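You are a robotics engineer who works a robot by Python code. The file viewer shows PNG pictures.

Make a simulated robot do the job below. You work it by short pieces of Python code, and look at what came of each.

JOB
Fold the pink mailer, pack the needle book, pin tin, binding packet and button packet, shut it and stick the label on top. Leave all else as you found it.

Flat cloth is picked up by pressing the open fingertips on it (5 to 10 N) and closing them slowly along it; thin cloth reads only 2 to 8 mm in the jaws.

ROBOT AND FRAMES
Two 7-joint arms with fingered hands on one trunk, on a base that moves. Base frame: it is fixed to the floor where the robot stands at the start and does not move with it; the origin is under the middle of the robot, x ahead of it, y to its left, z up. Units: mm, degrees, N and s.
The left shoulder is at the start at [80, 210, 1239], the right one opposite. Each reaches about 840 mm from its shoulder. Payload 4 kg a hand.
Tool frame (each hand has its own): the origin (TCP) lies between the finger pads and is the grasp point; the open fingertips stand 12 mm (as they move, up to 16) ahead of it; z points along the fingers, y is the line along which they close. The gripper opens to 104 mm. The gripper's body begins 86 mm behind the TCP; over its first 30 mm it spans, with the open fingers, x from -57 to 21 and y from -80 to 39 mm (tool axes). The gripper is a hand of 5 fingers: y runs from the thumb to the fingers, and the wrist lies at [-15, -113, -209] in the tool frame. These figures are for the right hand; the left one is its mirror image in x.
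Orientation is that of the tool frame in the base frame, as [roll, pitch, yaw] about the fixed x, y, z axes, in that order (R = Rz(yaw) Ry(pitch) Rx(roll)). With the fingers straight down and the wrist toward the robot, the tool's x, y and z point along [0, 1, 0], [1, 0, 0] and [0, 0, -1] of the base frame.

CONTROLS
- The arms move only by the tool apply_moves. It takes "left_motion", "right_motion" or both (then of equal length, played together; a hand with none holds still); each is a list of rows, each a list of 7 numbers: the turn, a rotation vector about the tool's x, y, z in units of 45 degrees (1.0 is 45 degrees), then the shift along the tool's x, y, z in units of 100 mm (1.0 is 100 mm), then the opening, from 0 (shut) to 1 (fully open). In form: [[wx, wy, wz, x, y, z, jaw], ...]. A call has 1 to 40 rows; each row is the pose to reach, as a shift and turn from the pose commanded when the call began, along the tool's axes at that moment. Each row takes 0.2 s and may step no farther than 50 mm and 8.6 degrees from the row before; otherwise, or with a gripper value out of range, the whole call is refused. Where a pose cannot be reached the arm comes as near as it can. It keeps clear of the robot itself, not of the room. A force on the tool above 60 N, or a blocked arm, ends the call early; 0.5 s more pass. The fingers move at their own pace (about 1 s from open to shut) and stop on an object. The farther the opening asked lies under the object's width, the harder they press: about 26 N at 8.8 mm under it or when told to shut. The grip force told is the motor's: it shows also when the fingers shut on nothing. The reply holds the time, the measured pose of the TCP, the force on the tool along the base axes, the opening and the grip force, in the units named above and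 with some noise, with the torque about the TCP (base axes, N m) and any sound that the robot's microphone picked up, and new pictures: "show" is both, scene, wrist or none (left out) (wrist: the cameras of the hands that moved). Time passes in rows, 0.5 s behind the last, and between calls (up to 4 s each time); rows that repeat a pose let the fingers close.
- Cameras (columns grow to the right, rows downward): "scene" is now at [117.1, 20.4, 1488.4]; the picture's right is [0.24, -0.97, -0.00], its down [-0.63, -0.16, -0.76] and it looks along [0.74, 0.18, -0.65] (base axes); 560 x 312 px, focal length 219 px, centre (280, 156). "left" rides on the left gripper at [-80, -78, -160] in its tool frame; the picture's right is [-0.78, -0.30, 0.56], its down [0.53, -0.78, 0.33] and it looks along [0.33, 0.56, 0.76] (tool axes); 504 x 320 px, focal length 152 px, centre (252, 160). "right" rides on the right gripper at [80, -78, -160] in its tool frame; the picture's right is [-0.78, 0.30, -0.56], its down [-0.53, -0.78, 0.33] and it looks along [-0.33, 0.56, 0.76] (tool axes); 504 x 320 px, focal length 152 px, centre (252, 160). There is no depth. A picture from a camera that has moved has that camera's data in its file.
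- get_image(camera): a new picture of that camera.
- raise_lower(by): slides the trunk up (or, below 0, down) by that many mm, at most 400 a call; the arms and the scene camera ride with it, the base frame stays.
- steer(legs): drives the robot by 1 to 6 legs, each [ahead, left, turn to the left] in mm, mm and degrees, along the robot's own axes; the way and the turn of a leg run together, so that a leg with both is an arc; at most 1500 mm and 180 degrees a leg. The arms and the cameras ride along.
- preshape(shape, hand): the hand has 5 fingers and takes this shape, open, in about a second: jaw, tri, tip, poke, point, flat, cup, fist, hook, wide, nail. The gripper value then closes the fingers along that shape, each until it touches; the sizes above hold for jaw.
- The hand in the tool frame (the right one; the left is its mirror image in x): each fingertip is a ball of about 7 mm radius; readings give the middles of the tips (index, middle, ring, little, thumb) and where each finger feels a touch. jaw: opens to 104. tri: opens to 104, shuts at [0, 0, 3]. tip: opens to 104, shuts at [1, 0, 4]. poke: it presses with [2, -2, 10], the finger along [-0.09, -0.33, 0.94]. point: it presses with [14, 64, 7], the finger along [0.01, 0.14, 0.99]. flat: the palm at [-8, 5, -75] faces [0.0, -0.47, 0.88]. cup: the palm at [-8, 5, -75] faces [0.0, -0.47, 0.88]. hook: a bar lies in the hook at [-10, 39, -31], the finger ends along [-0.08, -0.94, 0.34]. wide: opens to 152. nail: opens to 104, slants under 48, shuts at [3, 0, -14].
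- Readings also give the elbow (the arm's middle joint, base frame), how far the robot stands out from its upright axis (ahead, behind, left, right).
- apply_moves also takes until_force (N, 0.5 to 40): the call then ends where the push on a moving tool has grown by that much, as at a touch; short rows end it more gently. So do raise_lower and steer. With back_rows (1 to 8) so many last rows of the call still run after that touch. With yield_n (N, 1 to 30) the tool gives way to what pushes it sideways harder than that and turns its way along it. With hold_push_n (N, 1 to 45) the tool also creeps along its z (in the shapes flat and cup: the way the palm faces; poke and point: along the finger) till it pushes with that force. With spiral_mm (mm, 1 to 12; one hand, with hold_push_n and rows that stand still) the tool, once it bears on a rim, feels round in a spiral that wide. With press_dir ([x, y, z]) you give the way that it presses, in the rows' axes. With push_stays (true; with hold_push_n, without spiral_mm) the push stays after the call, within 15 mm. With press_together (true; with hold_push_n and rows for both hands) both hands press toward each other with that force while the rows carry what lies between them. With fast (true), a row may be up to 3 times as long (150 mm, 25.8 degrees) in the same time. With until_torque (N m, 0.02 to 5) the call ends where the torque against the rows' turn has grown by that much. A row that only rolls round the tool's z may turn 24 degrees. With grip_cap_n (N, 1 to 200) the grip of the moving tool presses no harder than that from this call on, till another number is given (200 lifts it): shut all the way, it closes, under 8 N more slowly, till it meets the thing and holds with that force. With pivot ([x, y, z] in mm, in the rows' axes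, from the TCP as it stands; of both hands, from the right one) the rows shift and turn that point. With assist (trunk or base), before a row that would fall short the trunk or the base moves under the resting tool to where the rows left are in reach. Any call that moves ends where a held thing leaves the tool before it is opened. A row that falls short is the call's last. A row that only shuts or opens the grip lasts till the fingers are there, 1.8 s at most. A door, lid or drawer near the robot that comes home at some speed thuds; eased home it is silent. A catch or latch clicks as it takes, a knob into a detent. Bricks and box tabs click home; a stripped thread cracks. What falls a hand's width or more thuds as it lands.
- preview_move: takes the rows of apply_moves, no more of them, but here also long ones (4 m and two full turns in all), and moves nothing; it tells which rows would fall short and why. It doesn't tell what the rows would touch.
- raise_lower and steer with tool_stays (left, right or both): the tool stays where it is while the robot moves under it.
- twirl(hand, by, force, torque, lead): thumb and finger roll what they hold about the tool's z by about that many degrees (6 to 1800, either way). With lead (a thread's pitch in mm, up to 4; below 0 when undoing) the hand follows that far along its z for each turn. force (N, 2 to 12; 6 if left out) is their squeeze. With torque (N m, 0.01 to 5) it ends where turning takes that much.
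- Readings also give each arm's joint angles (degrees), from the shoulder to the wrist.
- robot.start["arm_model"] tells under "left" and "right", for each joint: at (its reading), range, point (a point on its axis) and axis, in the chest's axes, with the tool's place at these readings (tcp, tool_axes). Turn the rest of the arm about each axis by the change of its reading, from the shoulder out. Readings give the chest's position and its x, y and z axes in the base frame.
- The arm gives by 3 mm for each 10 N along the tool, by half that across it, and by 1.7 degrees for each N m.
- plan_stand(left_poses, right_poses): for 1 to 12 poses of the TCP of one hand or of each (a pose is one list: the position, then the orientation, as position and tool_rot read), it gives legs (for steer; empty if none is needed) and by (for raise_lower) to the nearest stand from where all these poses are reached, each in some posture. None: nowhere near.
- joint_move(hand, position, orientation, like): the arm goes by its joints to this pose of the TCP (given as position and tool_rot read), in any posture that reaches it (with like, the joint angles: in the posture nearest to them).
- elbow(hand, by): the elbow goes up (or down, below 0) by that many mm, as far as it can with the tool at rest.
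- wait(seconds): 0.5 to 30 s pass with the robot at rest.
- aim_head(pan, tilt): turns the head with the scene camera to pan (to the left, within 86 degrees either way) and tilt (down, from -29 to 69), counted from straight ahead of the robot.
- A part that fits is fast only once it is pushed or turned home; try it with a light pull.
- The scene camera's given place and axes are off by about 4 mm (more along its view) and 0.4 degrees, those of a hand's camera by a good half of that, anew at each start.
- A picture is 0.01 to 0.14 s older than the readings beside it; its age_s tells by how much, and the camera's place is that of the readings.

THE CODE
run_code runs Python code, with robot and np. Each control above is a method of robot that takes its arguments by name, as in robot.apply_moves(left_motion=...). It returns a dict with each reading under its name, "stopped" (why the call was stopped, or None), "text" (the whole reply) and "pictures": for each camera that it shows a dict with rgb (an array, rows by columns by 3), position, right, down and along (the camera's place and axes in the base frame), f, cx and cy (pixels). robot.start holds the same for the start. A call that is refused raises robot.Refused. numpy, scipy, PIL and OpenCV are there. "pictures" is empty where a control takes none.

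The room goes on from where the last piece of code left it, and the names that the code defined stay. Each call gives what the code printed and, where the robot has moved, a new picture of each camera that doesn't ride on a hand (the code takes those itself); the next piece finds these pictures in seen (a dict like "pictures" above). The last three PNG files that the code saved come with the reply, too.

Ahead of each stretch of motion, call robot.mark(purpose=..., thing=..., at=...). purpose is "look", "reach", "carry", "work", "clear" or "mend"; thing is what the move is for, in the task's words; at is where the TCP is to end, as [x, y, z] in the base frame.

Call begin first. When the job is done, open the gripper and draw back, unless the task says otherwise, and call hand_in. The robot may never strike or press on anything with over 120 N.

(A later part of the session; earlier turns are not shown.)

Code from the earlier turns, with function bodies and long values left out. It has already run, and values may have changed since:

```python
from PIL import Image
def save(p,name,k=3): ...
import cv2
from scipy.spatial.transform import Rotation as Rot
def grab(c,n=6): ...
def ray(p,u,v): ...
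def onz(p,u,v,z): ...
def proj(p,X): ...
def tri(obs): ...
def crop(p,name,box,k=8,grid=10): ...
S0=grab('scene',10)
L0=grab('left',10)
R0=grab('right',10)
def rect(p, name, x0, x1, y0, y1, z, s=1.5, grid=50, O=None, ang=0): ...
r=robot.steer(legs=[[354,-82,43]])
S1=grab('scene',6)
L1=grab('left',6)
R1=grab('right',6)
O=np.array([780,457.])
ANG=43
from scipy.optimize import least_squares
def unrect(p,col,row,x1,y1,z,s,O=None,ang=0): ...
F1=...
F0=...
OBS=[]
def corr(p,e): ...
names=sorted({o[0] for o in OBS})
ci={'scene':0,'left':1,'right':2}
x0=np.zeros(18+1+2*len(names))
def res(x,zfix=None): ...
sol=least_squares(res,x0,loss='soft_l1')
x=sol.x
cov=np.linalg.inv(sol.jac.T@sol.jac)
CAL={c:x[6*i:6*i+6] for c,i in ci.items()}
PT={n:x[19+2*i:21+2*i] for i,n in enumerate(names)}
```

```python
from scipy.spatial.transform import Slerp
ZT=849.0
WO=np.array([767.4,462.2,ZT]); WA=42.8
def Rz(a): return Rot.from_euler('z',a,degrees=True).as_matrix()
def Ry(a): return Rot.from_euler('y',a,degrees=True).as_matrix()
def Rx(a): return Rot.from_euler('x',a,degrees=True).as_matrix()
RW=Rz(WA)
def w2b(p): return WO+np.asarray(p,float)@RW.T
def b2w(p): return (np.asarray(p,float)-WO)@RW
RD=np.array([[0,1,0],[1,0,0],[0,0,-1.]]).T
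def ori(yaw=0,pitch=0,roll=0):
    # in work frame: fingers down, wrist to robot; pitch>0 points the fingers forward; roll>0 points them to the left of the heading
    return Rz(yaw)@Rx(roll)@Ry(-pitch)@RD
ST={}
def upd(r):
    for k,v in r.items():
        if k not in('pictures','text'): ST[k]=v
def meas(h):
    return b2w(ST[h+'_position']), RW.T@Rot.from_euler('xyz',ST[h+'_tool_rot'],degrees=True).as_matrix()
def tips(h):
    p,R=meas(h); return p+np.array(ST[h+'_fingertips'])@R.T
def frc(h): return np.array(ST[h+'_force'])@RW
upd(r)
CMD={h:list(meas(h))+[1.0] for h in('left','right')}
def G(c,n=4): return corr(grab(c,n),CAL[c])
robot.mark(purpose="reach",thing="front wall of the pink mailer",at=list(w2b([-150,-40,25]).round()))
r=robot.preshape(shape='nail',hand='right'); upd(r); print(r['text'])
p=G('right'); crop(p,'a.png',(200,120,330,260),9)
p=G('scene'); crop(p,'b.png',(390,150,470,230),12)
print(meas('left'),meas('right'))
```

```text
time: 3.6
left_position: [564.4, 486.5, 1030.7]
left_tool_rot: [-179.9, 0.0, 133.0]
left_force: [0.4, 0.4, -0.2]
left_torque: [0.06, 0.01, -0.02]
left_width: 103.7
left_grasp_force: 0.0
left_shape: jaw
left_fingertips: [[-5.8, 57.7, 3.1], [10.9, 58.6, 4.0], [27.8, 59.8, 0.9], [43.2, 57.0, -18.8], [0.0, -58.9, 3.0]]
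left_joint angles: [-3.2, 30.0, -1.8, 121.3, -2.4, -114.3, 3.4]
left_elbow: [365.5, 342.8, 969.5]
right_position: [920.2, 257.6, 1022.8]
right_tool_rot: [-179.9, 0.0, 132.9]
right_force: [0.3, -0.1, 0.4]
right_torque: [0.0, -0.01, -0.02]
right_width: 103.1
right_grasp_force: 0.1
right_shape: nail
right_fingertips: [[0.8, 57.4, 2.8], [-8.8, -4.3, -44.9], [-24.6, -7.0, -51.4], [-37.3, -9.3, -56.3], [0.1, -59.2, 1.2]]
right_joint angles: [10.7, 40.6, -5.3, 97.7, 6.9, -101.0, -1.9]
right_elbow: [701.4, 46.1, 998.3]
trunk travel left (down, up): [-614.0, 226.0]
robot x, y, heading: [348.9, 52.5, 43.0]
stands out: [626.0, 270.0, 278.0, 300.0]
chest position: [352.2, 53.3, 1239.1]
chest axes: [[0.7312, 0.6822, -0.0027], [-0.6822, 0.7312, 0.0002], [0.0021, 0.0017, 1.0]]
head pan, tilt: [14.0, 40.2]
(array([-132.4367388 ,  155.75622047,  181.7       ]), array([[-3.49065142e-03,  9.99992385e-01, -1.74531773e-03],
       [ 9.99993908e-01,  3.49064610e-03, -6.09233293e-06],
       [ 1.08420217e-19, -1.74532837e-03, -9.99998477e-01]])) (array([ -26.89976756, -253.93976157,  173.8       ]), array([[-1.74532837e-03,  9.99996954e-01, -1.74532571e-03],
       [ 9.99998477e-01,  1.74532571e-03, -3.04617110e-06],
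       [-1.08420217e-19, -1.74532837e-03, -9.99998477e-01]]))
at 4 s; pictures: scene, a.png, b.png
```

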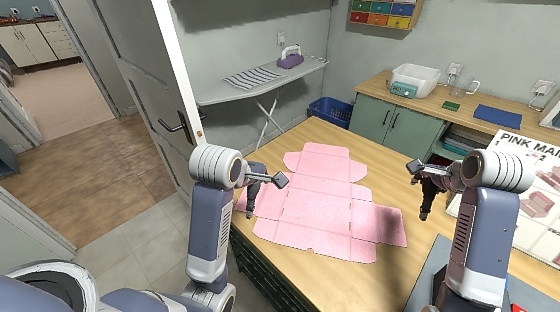

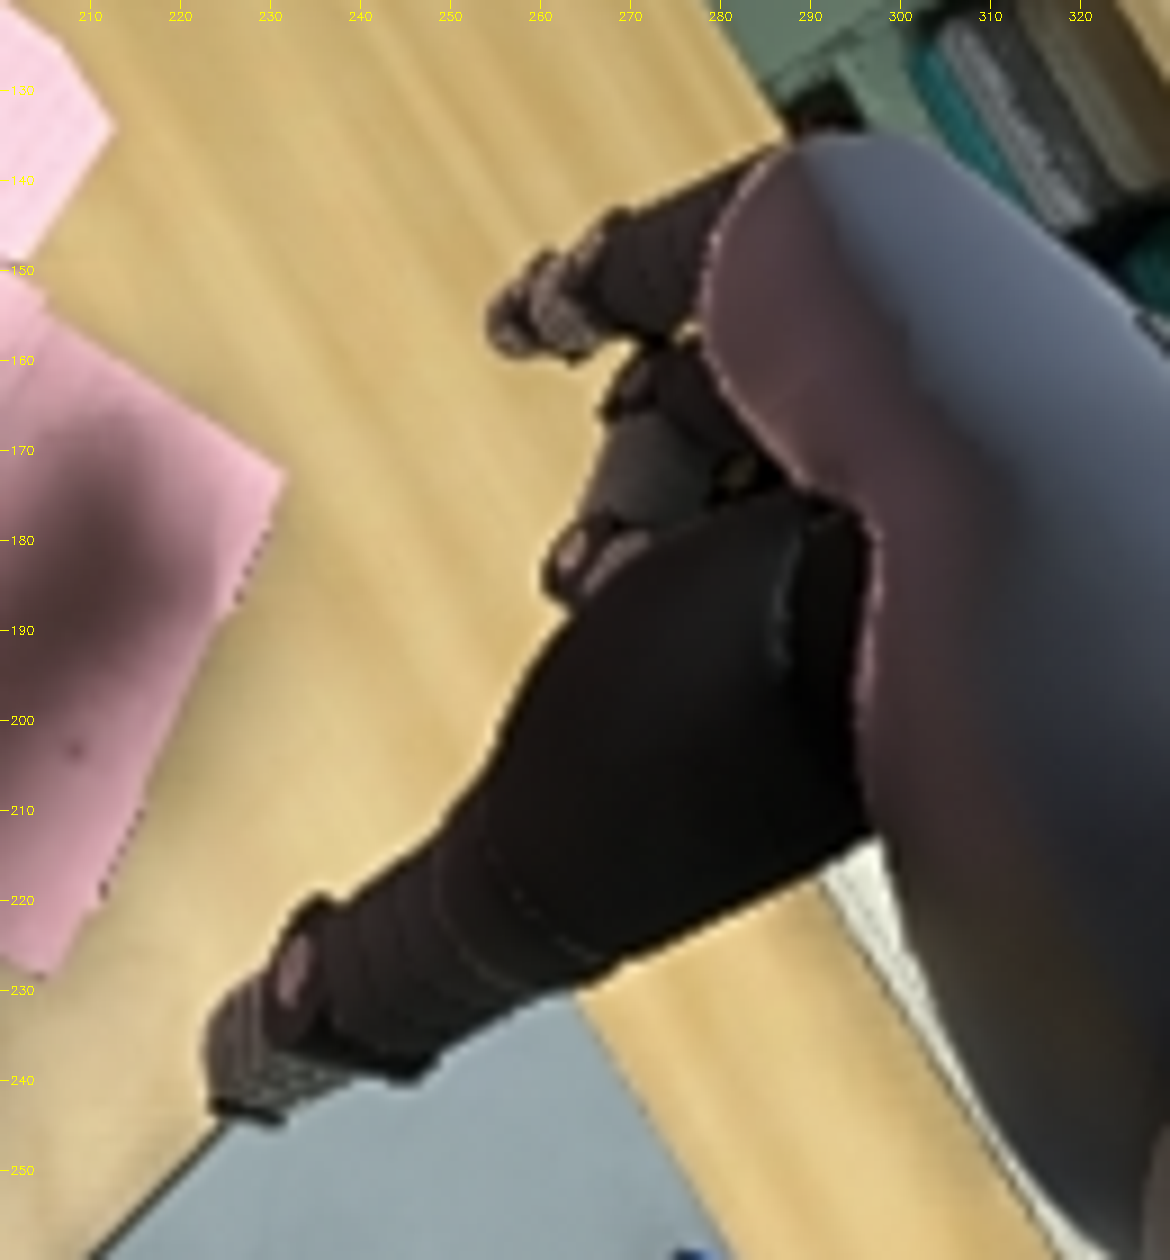

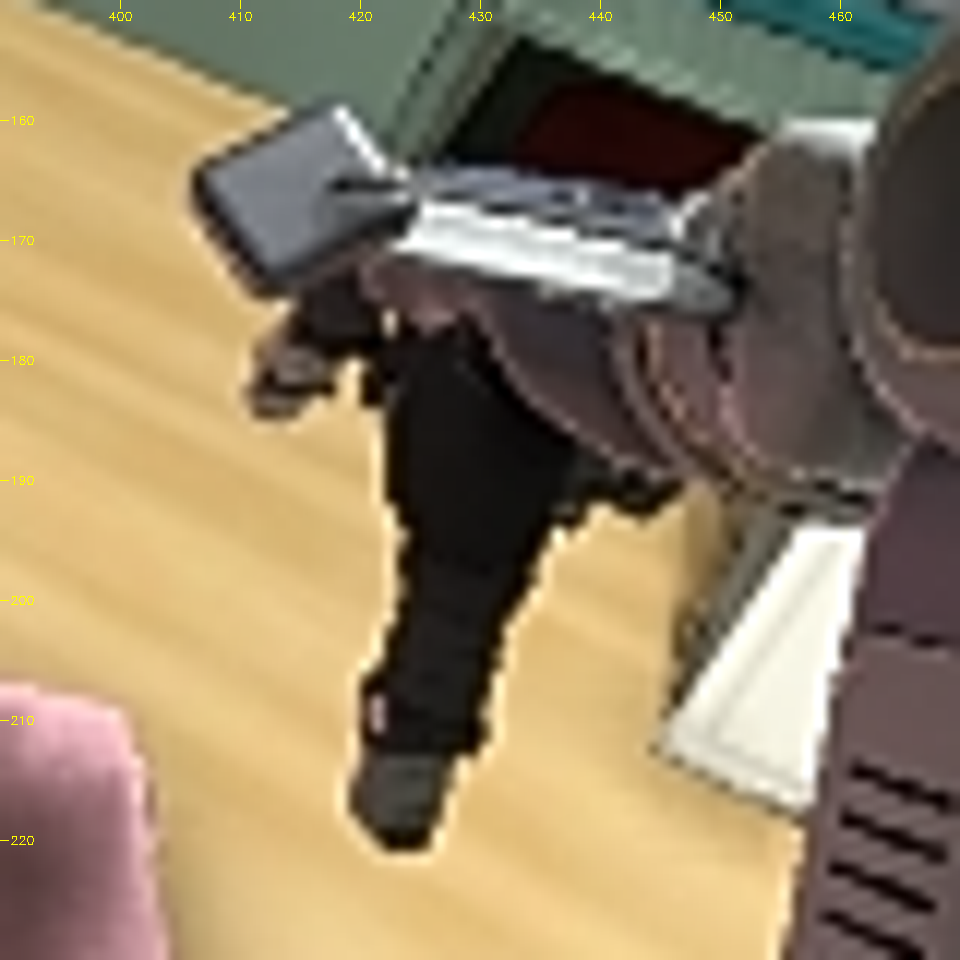

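```python
def ang(R1,R2): return np.degrees(np.linalg.norm(Rot.from_matrix(R1.T@R2).as_rotvec()))
def dense(start,wps,vmax,wmax,smooth):
    pts=[start]+[[np.asarray(w[0],float),w[1],w[2]] for w in wps]
    c=[0]
    for a,b in zip(pts[:-1],pts[1:]):
        c.append(c[-1]+max(np.linalg.norm(b[0]-a[0])/vmax,ang(a[1],b[1])/wmax,abs(a[2]-b[2])/0.25,1e-3))
    c=np.array(c); s=np.linspace(0,c[-1],400)
    P=np.stack([np.interp(s,c,[p[0][i] for p in pts]) for i in range(3)],1)
    J=np.interp(s,c,[p[2] for p in pts])
    Q=Slerp(c,Rot.from_matrix([p[1] for p in pts]))(s).as_quat()
    for i in range(1,len(Q)):
        if Q[i]@Q[i-1]<0: Q[i]*=-1
    A=np.c_[P,Q,J]
    k=int(min(150,smooth/c[-1]*400))
    if k>1 and len(wps)>1:
        E=np.r_[2*A[0]-A[k:0:-1],A,2*A[-1]-A[-2:-k-2:-1]]
        w=np.hanning(2*k+1);w/=w.sum()
        A=np.stack([np.convolve(E[:,i],w,'valid') for i in range(8)],1)
    return A,c[-1]
def sample(A,n,ease=True):
    t=np.arange(1,n+1)/n
    if ease and n>=4:
        v=np.minimum(1,np.minimum(np.arange(n)+1,n-np.arange(n))/2.2); t=np.cumsum(v)/v.sum()
    B=np.stack([np.interp(t*399,np.arange(400),A[:,i]) for i in range(8)],1)
    return [[b[:3],Rot.from_quat(b[3:7]).as_matrix(),float(np.clip(b[7],0,1))] for b in B]
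def torows(h,poses,st=None):
    p0,R0=(st or CMD[h])[:2]
    return [[float(x) for x in list(np.degrees(Rot.from_matrix(R0.T@R).as_rotvec())/45)+list(R0.T@(p-p0)/100)+[j]] for p,R,j in poses]
def mkpath(left=None,right=None,v=40,w=7.5,smooth=1.0,n=None,ease=True,hold=0):
    D={h:dense(CMD[h],wp,v,w,smooth) for h,wp in(('left',left),('right',right)) if wp}
    c=max(d[1] for d in D.values())
    if n is None: n=int(np.ceil(c+(1.3 if ease and c>2 else 0)-1e-6))
    out={h:sample(d[0],max(n,1),ease) for h,d in D.items()}
    for h in out: out[h]+= [out[h][-1]]*hold
    return out
def report(r,hs=('left','right')):
    print('t',r.get('time'),'stopped:',r['stopped'])
    for h in hs:
        p,R=meas(h)
        print(' ',h,'p',p.round(1),'err',(p-CMD[h][0]).round(1),'aerr %.1f'%ang(R,CMD[h][1]),'F',frc(h).round(1),'T',(np.array(ST[h+'_torque'])@RW).round(2),'w',ST[h+'_width'],'g',ST[h+'_grasp_force'],'q',np.round(ST[h+'_joint angles']),'elb',b2w(ST[h+'_elbow']).round())
    std=('time','position','tool_rot','_force:','_torque:','width','grasp_force','shape','fingertips','joint angles','elbow','trunk travel','robot x','stands out','chest','head pan')
    for l in r['text'].split('\n'):
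        if not any(s in l.split(':')[0]+':' for s in std): print('  >',l)
LOG=[]
def play(P,resync=False,quiet=False,**kw):
    n=len(next(iter(P.values())))
    for i in range(0,n,40):
        r=robot.apply_moves(**{h+'_motion':torows(h,P[h][i:i+40]) for h in P},**kw); upd(r); LOG.append(r['text'])
        for h in P:
            last=P[h][i:i+40][-1]
            if r['stopped'] or resync or 'hold_push_n' in kw or 'yield_n' in kw:
                p,R=meas(h); F=R.T@frc(h)
                if np.linalg.norm(F)<1.5: F=F*0
                CMD[h]=[p-R@(F*np.array([.15,.15,.3])),R,last[2]]
            else: CMD[h]=list(last)
        if r['stopped']: break
    if not quiet: report(r)
    return r
def prev(P):
    n=len(next(iter(P.values()))); idx=np.unique(np.linspace(0,n-1,min(n,40)).round().astype(int))
    r=robot.preview_move(**{h+'_motion':torows(h,[P[h][i] for i in idx]) for h in P}); print(n,'rows:',r['text']); return r
def mark(purpose,thing,p): robot.mark(purpose=purpose,thing=thing,at=[float(x) for x in w2b(p).round()])
for h in CMD: CMD[h]=list(meas(h))+[1.0]
RL=ori(-75); RR=ori(0,40)
P=mkpath(left=[([20,60,30],RL,0.12)],right=[([-150,-120,110],ori(0,20),0.6),([-165,-50,45],RR,0.38)])
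prev(P)
```

```text
12 rows: every row is in reach
left fingertips at the last pose, as now bent (base frame): [[785.0, 484.0, 877.0], [795.0, 497.0, 876.0], [805.0, 511.0, 880.0], [810.0, 526.0, 899.0], [689.0, 551.0, 878.0]]
right fingertips at the last pose, as now bent (base frame): [[712.0, 344.0, 930.0], [661.0, 283.0, 927.0], [667.0, 267.0, 931.0], [672.0, 255.0, 933.0], [646.0, 282.0, 856.0]]
at 4 s; pictures: scene
```

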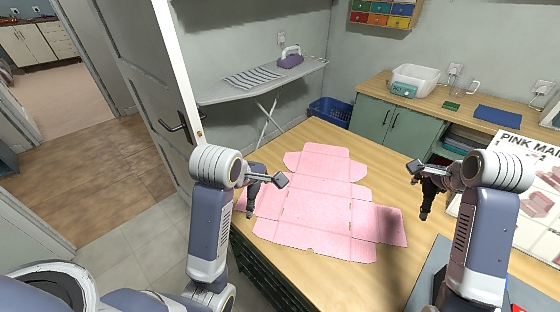

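```python
mark("reach","front wall of the pink mailer",[-165,-50,45])
r=play(P)
print(ST['right_fingertips'],ST['left_fingertips']); print(tips('right').round(1))
pl=G('left');pr=G('right');ps=G('scene')
save(pl,'a.png');save(pr,'b.png');save(ps,'c.png')
```

```text
t 7.3 stopped: None
  left p [18.6 60.2 29.9] err [-1.4  0.2 -0.1] aerr 0.3 F [-0.6  0.7 -0.7] T [-0.01 -0.01  0.01] w 11.0 g 0.1 q [ -0.  49.  -5.  49.  39. -85. -70.] elb [-295.  193.  180.]
  right p [-165.3  -50.8   46.7] err [-0.3 -0.8  1.7] aerr 0.2 F [-0.4  0.1  0.3] T [ 0.02 -0.02  0.01] w 40.2 g 0.2 q [-11. -19. -32. 107. -80. -43.  75.] elb [-616. -260.  110.]
  > left joints allow a turn about the tool's z of: [30.0, -170.0]
  > right joints allow a turn about the tool's z of: [280.0, -190.0]
[[2.1, 26.3, -14.8], [-9.9, -4.4, -47.0], [-24.4, -7.4, -55.1], [-35.7, -7.8, -62.1], [0.4, -26.9, -14.8]] [[-6.7, 13.0, 3.1], [10.7, 13.5, 3.8], [27.2, 13.5, 0.0], [42.8, 15.9, -11.3], [0.2, -14.4, 3.5]]
[[-154.6  -48.7   74.9]
 [-198.8  -60.6   80. ]
 [-206.3  -75.1   84.3]
 [-211.1  -86.4   89.4]
 [-195.5  -50.3   40.9]]
at 7 s; pictures: scene, a.png, b.png, c.png
```

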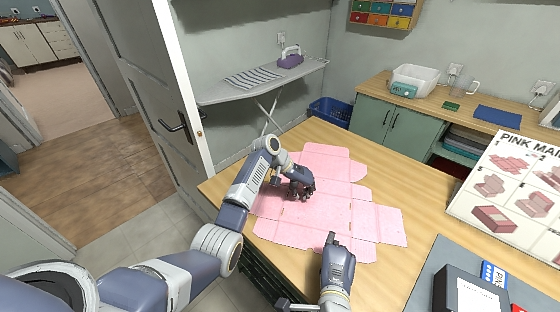

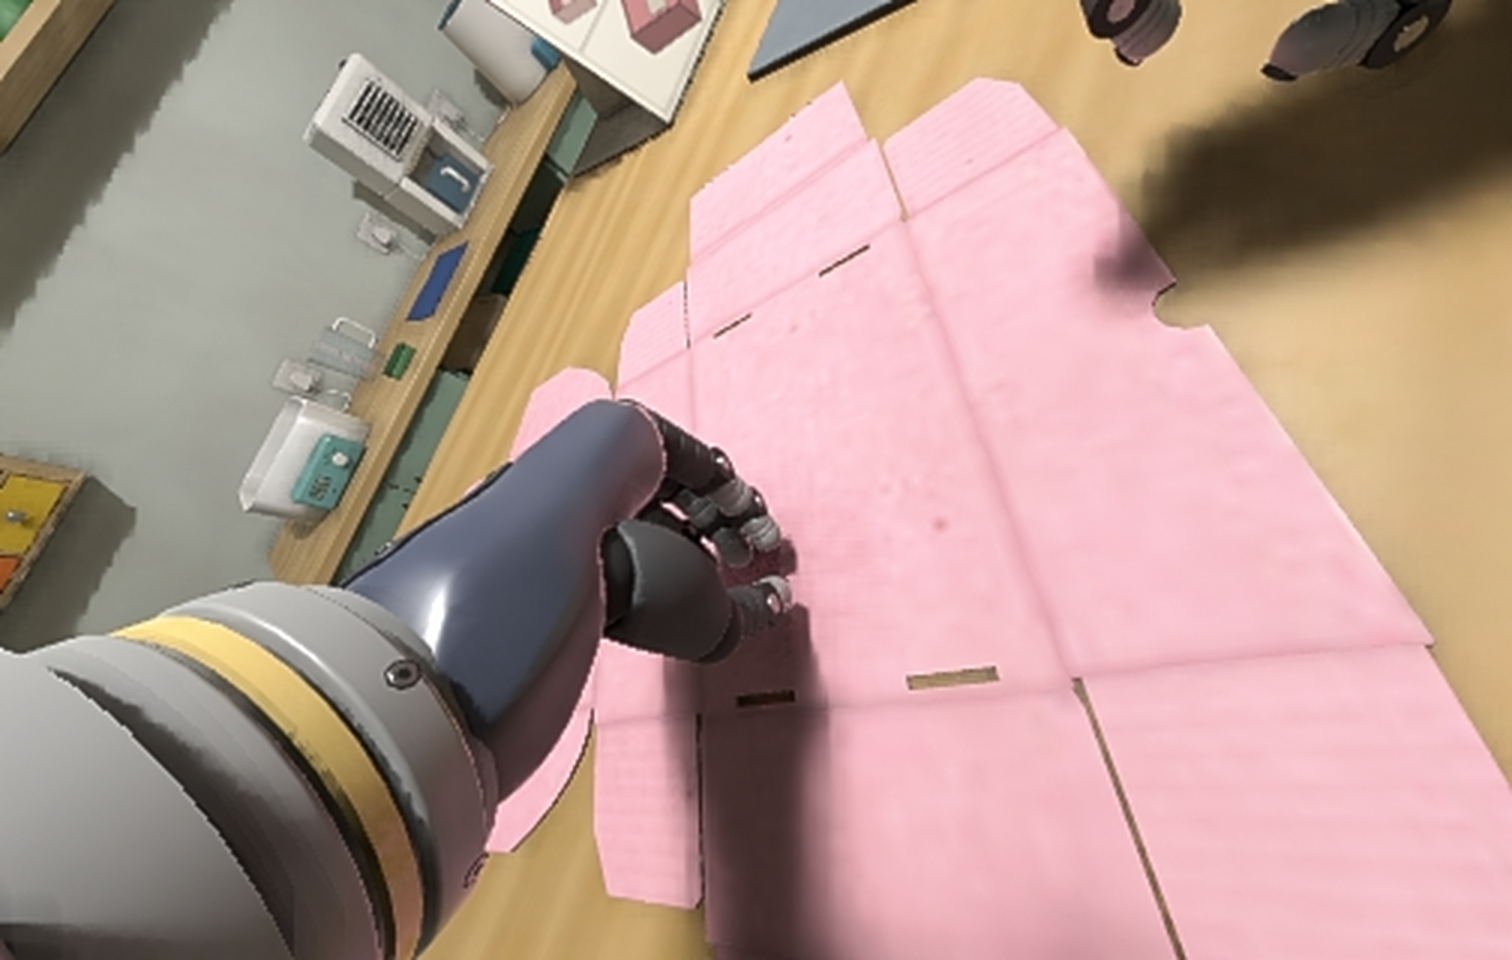

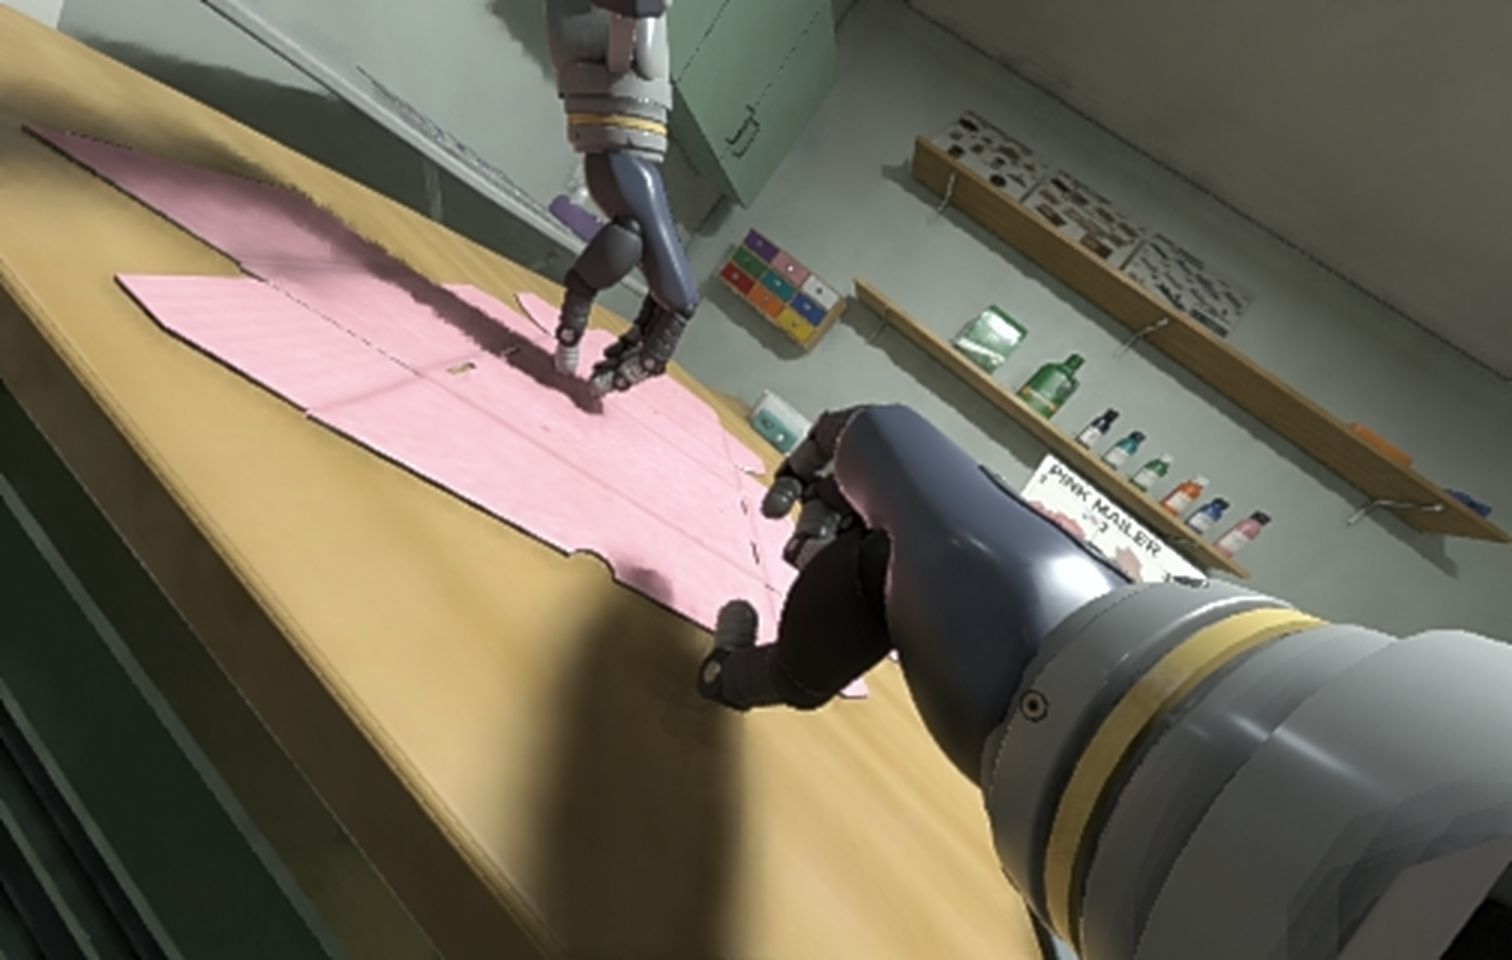

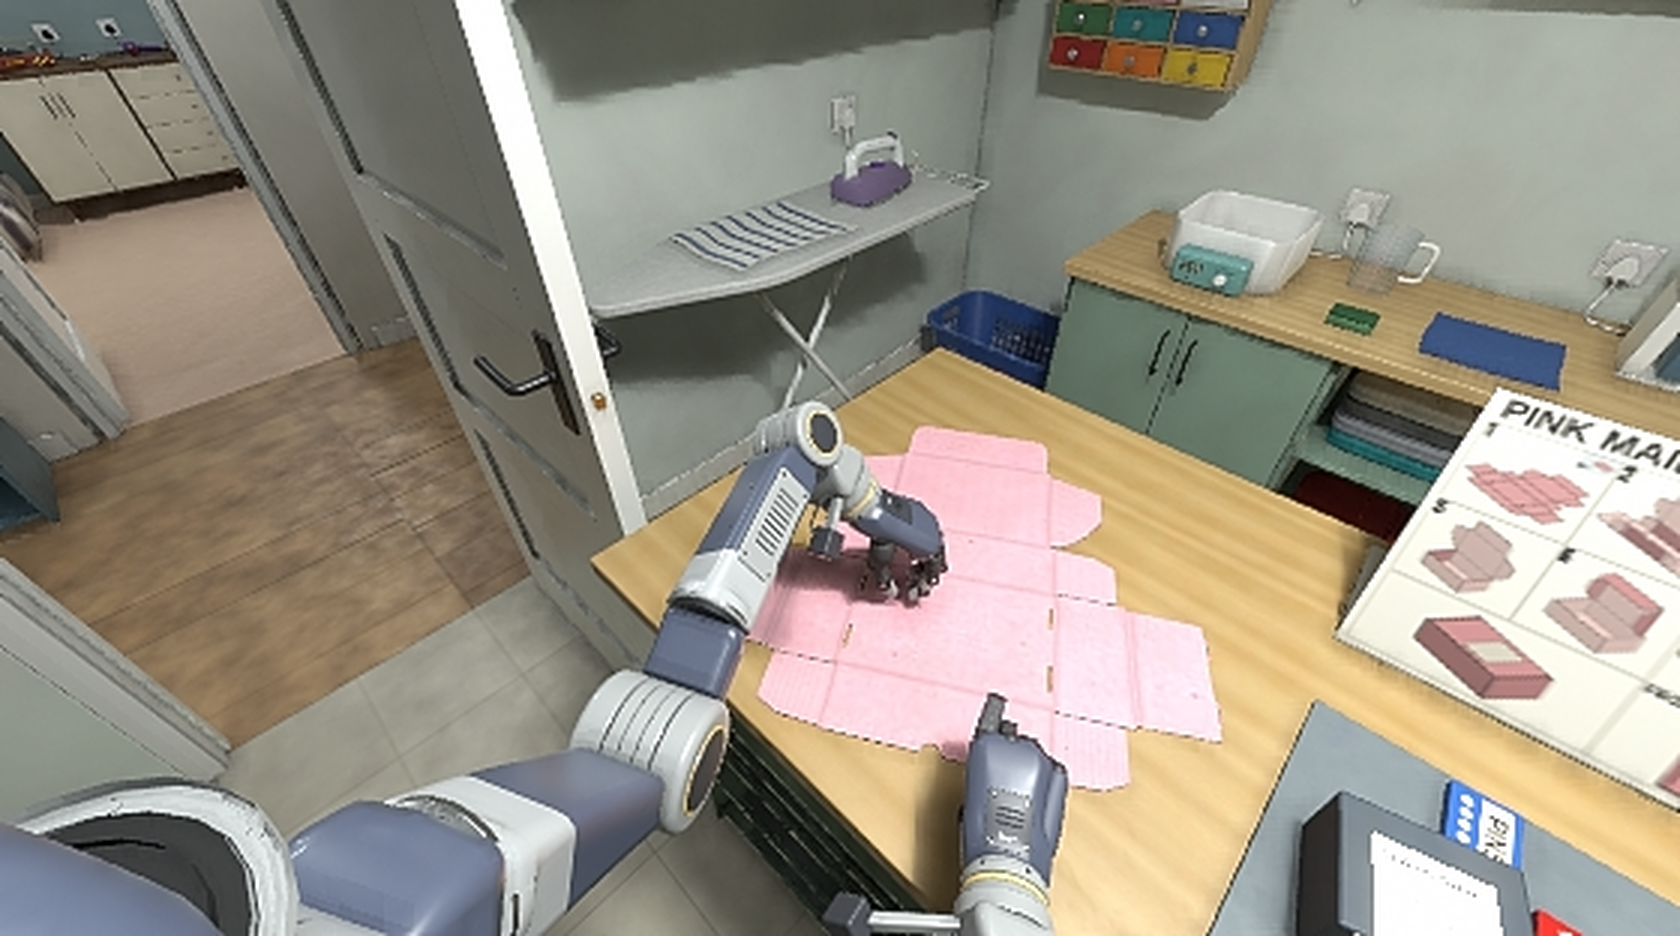

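```python
def plane(p,name,P0,ex,ey,xr,yr,s=6,grid=10,pts=None):
    # P0,ex,ey in work frame; image right=ex, up=ey
    xs=xr[0]+(np.arange(int((xr[1]-xr[0])*s))+.5)/s; ys=yr[1]-(np.arange(int((yr[1]-yr[0])*s))+.5)/s
    Y,X=np.meshgrid(ys,xs,indexing='ij')
    P=w2b(np.asarray(P0,float)+X[...,None]*np.asarray(ex,float)+Y[...,None]*np.asarray(ey,float))
    uv=proj(p,P)-.5; uv[((P-p['position'])@p['along'])<=1]=-10
    a=np.clip(cv2.remap(p['rgb'].astype(np.float32),uv[...,0].astype(np.float32),uv[...,1].astype(np.float32),cv2.INTER_CUBIC),0,255).astype(np.uint8).copy()
    for x in range(int(np.ceil(xr[0]/grid))*grid,int(xr[1])+1,grid):
        c=int((x-xr[0])*s); cv2.putText(a,str(x),(c-12,12),0,0.4,(0,0,255),1)
        for y in range(int(np.ceil(yr[0]/grid))*grid,int(yr[1])+1,grid):
            r_=int((yr[1]-y)*s); cv2.circle(a,(c,r_),1,(0,0,255),-1)
            if x-grid<xr[0]: cv2.putText(a,str(y),(2,r_+4),0,0.4,(0,0,255),1)
    for q in (pts if pts is not None else []):
        d=np.asarray(q)-P0; cv2.circle(a,(int((d@np.array(ex)-xr[0])*s),int((yr[1]-d@np.array(ey))*s)),int(7*s),(0,255,0),1)
    if name: Image.fromarray(a).save(name)
    return a
pl=G('left',10); pl['rgb']=255*(pl['rgb']/255)**0.6
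plane(pl,'a.png',np.array([0,-50,0]),[1,0,0],[0,0,1],(-260,-130),(0,110),9,10,tips('right')[[0,4]]);
pr=G('right',10); pr['rgb']=255*(pr['rgb']/255)**0.6
plane(pr,'b.png',np.array([0,-50,0]),[1,0,0],[0,0,1],(-330,-110),(0,160),6,10,tips('right')[[0,4]]);
plane(pr,'c.png',np.array([0,60,0]),[0,-1,0],[0,0,1],(-120,100),(0,200),5,10,None);
```

```text
at 7 s; pictures: a.png, b.png, c.png
```

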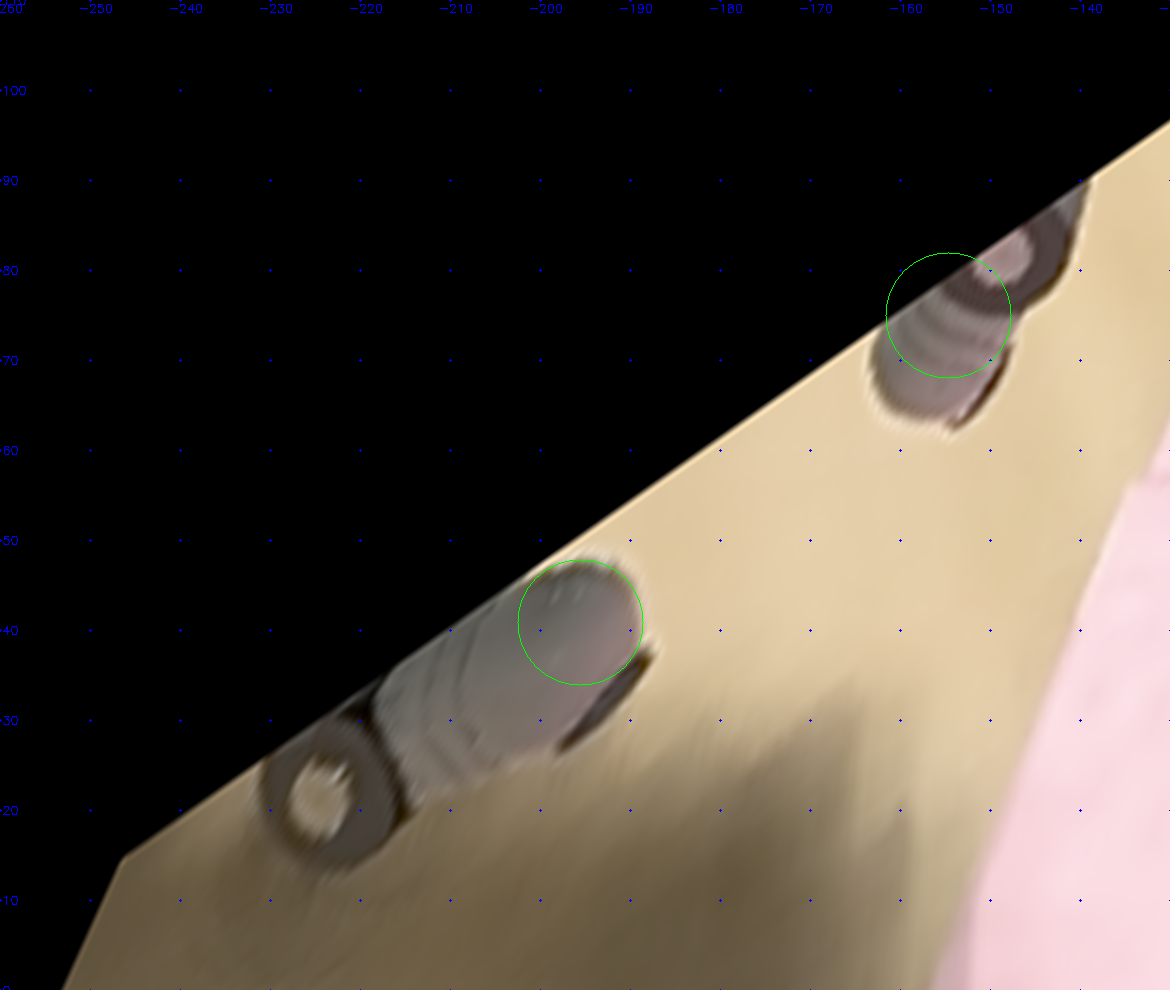

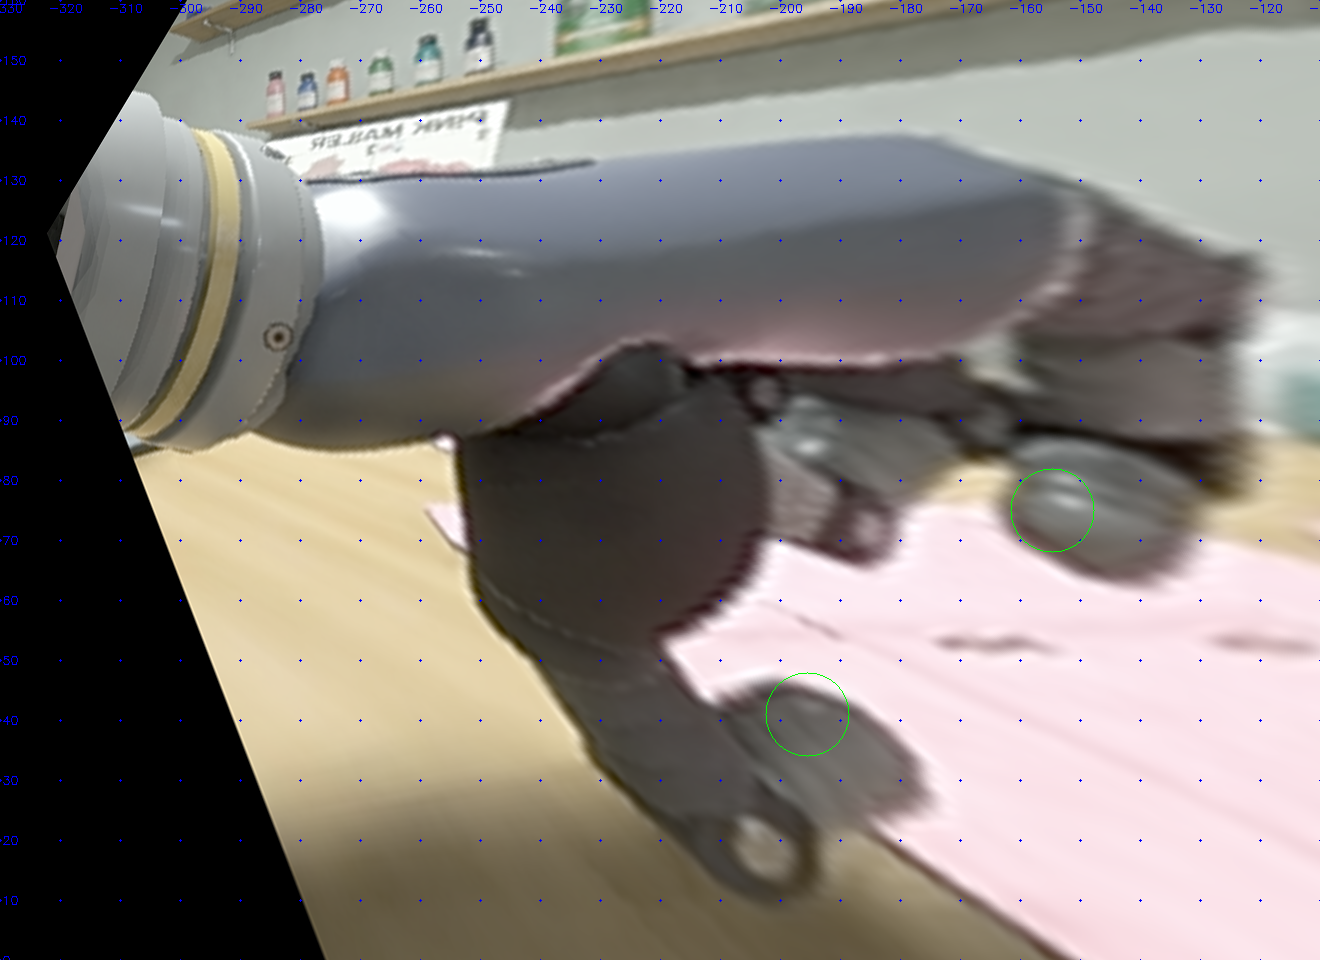

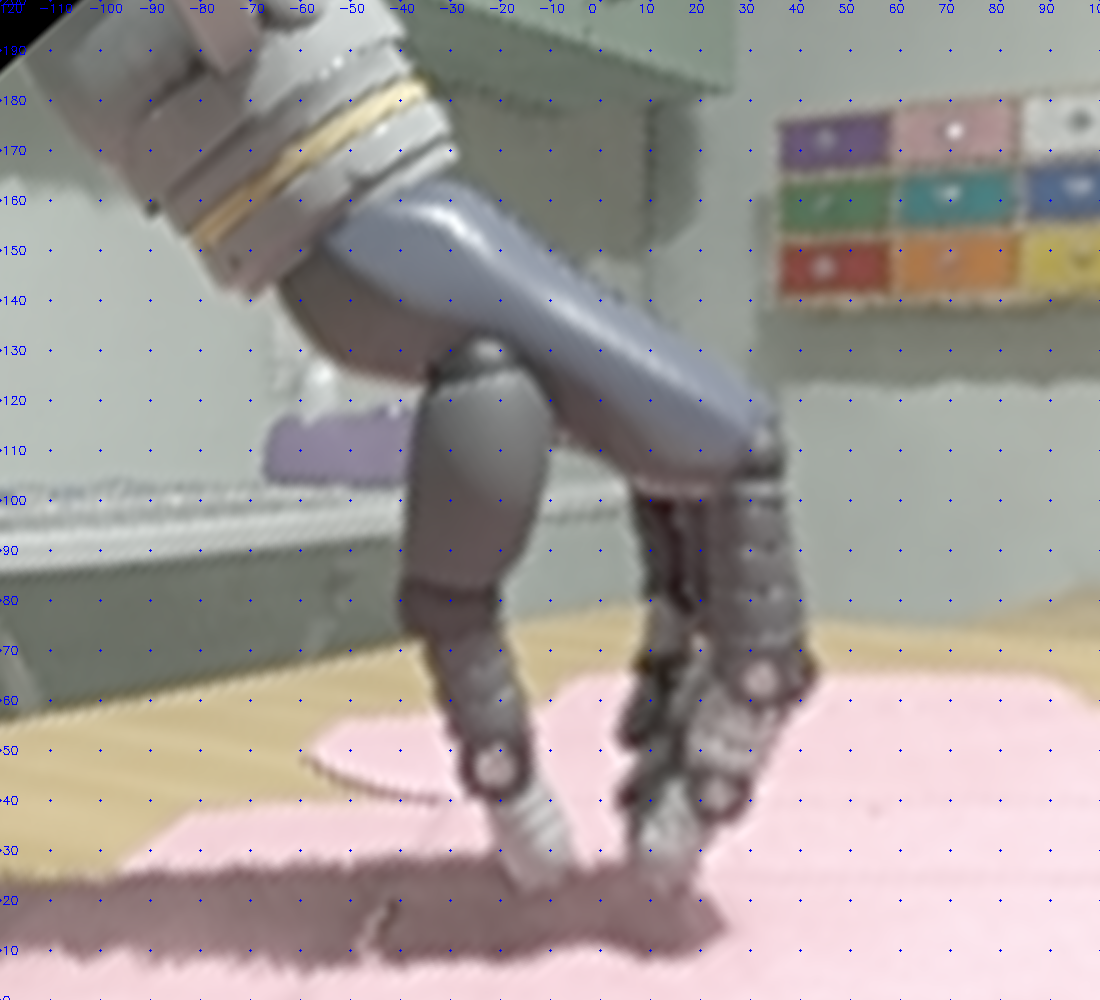

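```python
def triW(obs):
    X,e=tri([(p,*proj(p,w2b(q))) for p,q in obs]); return b2w(X),e
X,e=triW([(pl,[-224.5,-50,21]),(pr,[-203,-50,18])]); print(X.round(1),e)
p,R=meas('right'); print('IP cap in tool',(R.T@(X-p)).round(1))
for q in ([-188,-50,37],[-198,-50,27]): print((R.T@(np.array(q)-p)).round(1))
print(b2w(pl['position']),b2w(pr['position']))
crop(pl,'a.png',(350,0,504,50),10); crop(pr,'b.png',(215,150,300,245),12)
```

```text
[-217.2  -41.3   29.5] [array([0.2, 0.5]), array([ 0.4, -0.1])]
IP cap in tool [  9.4 -50.9 -20. ]
[  0.8 -23.6  -7.1]
[  0.7 -37.7  -5.8]
[-82.21271725 113.23418308 190.93457009] [-333.50284983   32.49930236  120.52160021]
at 7 s; pictures: a.png, b.png
```

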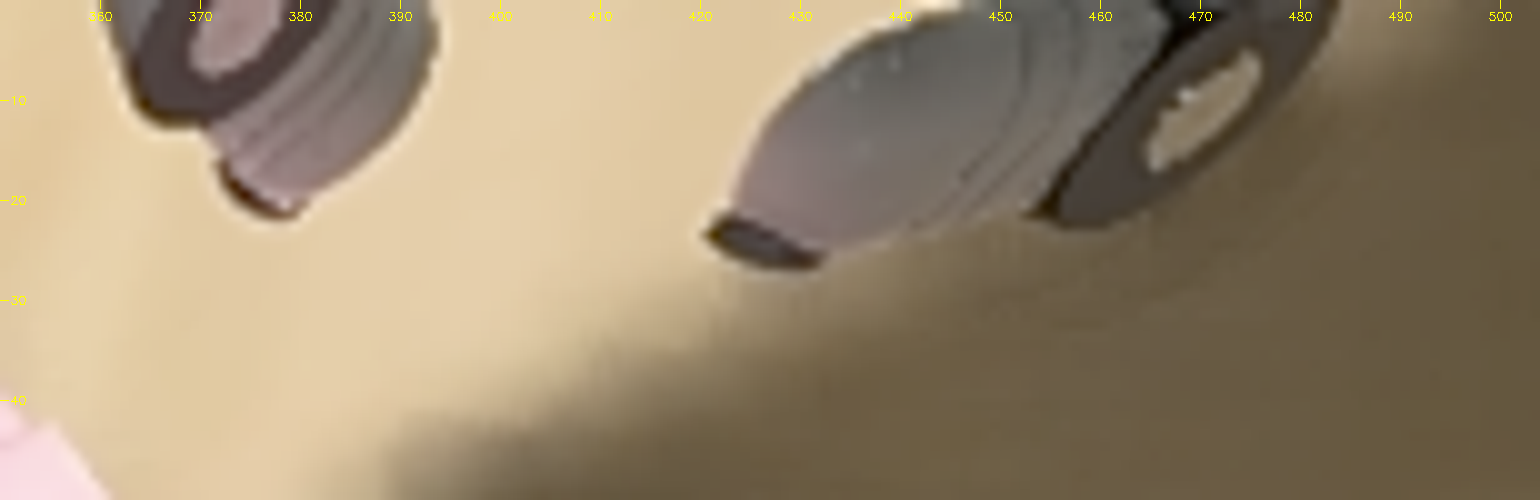

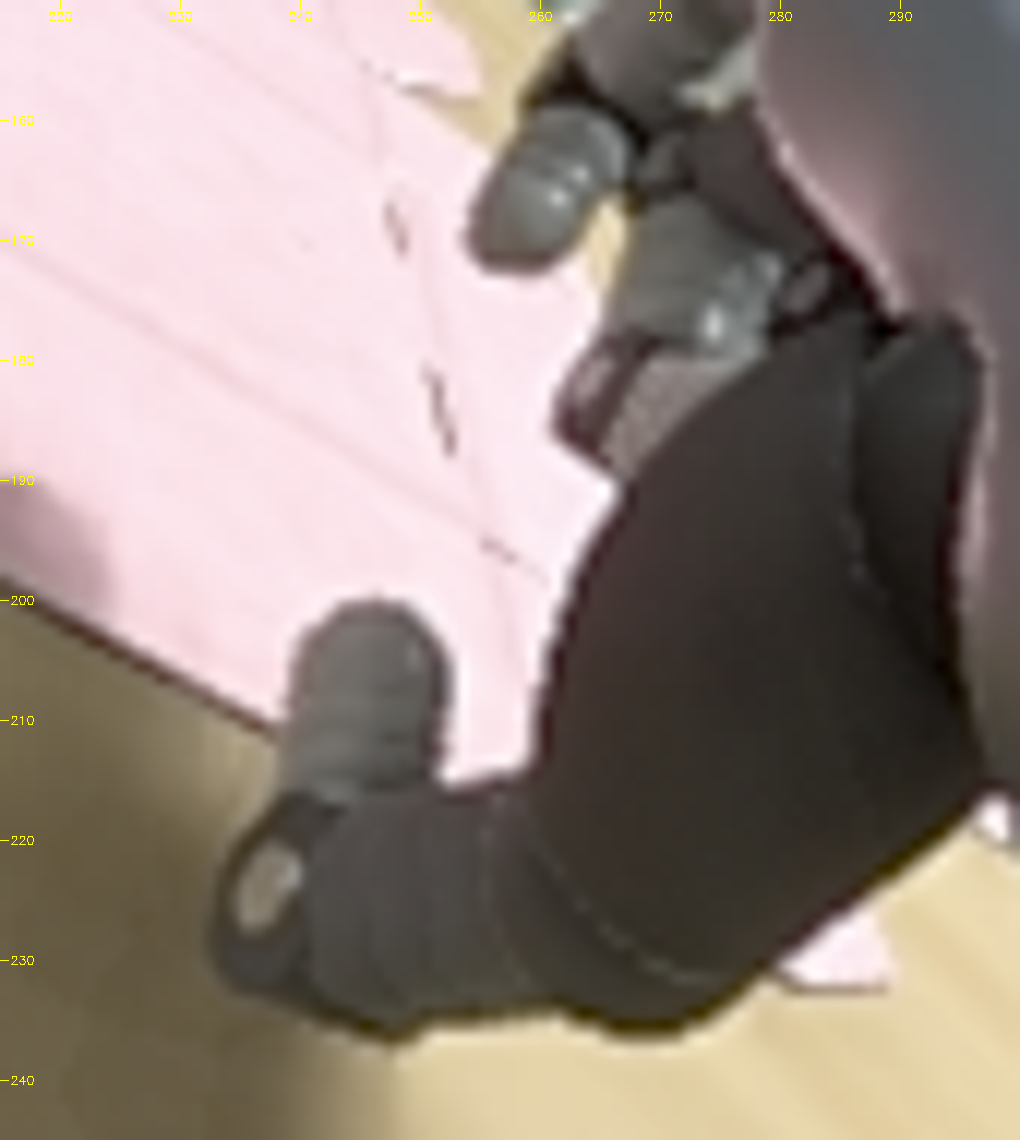

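```python
mark("work","hold the mailer's bottom down",[20,60,12])
P=mkpath(left=[([20,60,4],RL,0.12)],v=3,ease=False)
r=play(P,until_force=4)
print(tips('left').round(1))
r=play({'left':[CMD['left']]*3},hold_push_n=12,push_stays=True)
print(tips('left').round(1))
```

```text
t 9.2 stopped: stopped in row 7 (left hand): the force on the tool changed by as much as was asked; the commanded pose now lies on the row's line, as far along as the tool got
  left p [20.  61.3 15.2] err [0. 0. 0.] aerr 0.0 F [0.3 0.2 0.4] T [0. 0. 0.] w 11.0 g 0.0 q [ -0.  49.  -5.  47.  39. -84. -72.] elb [-295.  196.  178.]
  right p [-165.   -50.9   46.6] err [-0.  -0.9  1.6] aerr 0.2 F [0.6 0.7 1.2] T [ 0.04 -0.01  0.  ] w 40.2 g 0.1 q [-11. -19. -32. 107. -80. -43.  75.] elb [-619. -260.  112.]
  > left joints allow a turn about the tool's z of: [30.0, -170.0]
  > stopped in row 7 (left hand): the force on the tool changed by as much as was asked; the commanded pose now lies on the row's line, as far along as the tool got
[[16.9 47.1 12. ]
 [33.8 51.1 11.4]
 [49.8 55.3 15.2]
 [65.4 57.  26.6]
 [16.5 75.3 11.8]]
t 10.3 stopped: None
  left p [20.4 61.4 14.7] err [-0.2  0.1  3.8] aerr 0.0 F [-1.4  0.5 12.8] T [ 0.16  0.08 -0.02] w 13.7 g 0.1 q [ -0.  49.  -5.  46.  39. -83. -72.] elb [-295.  193.  175.]
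  right p [-165.8  -51.    46.6] err [-0.8 -1.   1.6] aerr 0.1 F [-0.3 -0.2  0.3] T [ 0.02 -0.01  0.02] w 40.2 g 0.1 q [-11. -19. -32. 107. -80. -43.  75.] elb [-619. -260.  112.]
  > left_mean force: [-1.5, 0.04, 10.18]
  > left_still pressing with: 12
  > left_touch: [[-10.7, 14.0, 12.8], -, -, -, [-5.0, -17.6, 11.6]]
  > right_mean force: [-0.13, 0.15, -0.05]
  > left joints allow a turn about the tool's z of: [30.0, -170.0]
[[17.3 47.1 11.6]
 [34.  51.5 12. ]
 [50.2 55.3 14.8]
 [65.8 57.  26.2]
 [16.9 75.3 11.2]]
at 10 s; pictures: scene
```

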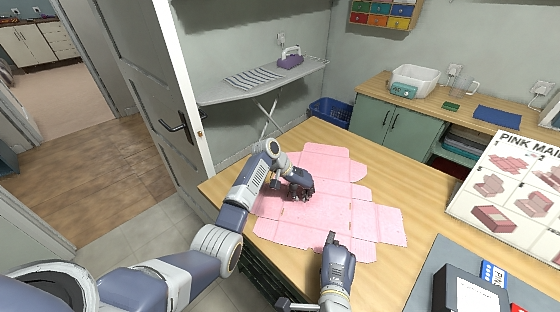

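```python
ZT=850.0; WO[2]=ZT
for h in CMD: CMD[h][0]=CMD[h][0]-[0,0,1]
print('edge',[b2w(onz(pl,u/3,v/3,852)).round(1) for u,v in [(1061,127),(1211,326),(1435,645)]])
RN=ori(0,4)
mark("reach","edge of the front wall",[-140,-50,-5])
P=mkpath(right=[([-141,-50,4],RN,0.38)],v=25)
r=play(P,quiet=True)
P=mkpath(right=[([-141,-50,-10],RN,0.38)],v=1.6,ease=False)
r=play(P,until_force=2.5)
print(tips('right').round(1))
pl=G('left',6); pl['rgb']=255*(pl['rgb']/255)**0.7
plane(pl,'a.png',np.array([0,-50,0]),[1,0,0],[0,0,1],(-220,-80),(-30,70),9,10,tips('right')[[0,4]]);
```

```text
edge [array([-153.8, -116. ,    2. ]), array([-155.9,   10.9,    2. ]), array([-155.1,  114.4,    2. ])]
t 14.6 stopped: stopped in row 9 (right hand): the force on the tool changed by as much as was asked; the commanded pose now lies on the row's line, as far along as the tool got
  left p [19.6 61.7 15.6] err [-1.1  0.5  5.7] aerr 0.4 F [-0.6  1.9 13.6] T [0.23 0.16 0.01] w 10.4 g 0.1 q [ -0.  49.  -5.  47.  39. -83. -72.] elb [-292.  196.  178.]
  right p [-142.7  -51.5   -5.8] err [0. 0. 0.] aerr 0.0 F [-0.  -1.1  0.5] T [ 0.02 -0.01 -0.02] w 40.5 g 0.2 q [ -5.   5. -31. 103. -22. -74.  37.] elb [-495. -238.   89.]
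  > left_still pressing with: 12
  > left_touch: [-, -, -, -, [-3.5, -16.8, 12.1]]
  > right_touch: [[5.1, 23.5, -7.6], -, -, -, [-2.1, -29.6, -7.1]]
  > right joints allow a turn about the tool's z of: [70.0, -230.0]
  > stopped in row 9 (right hand): the force on the tool changed by as much as was asked; the commanded pose now lies on the row's line, as far along as the tool got
[[-117.5  -49.4   10.8]
 [-150.3  -61.5   40.8]
 [-153.9  -76.    48.6]
 [-154.8  -87.3   55.5]
 [-169.9  -50.6    7.3]]
at 15 s; pictures: scene, a.png
```

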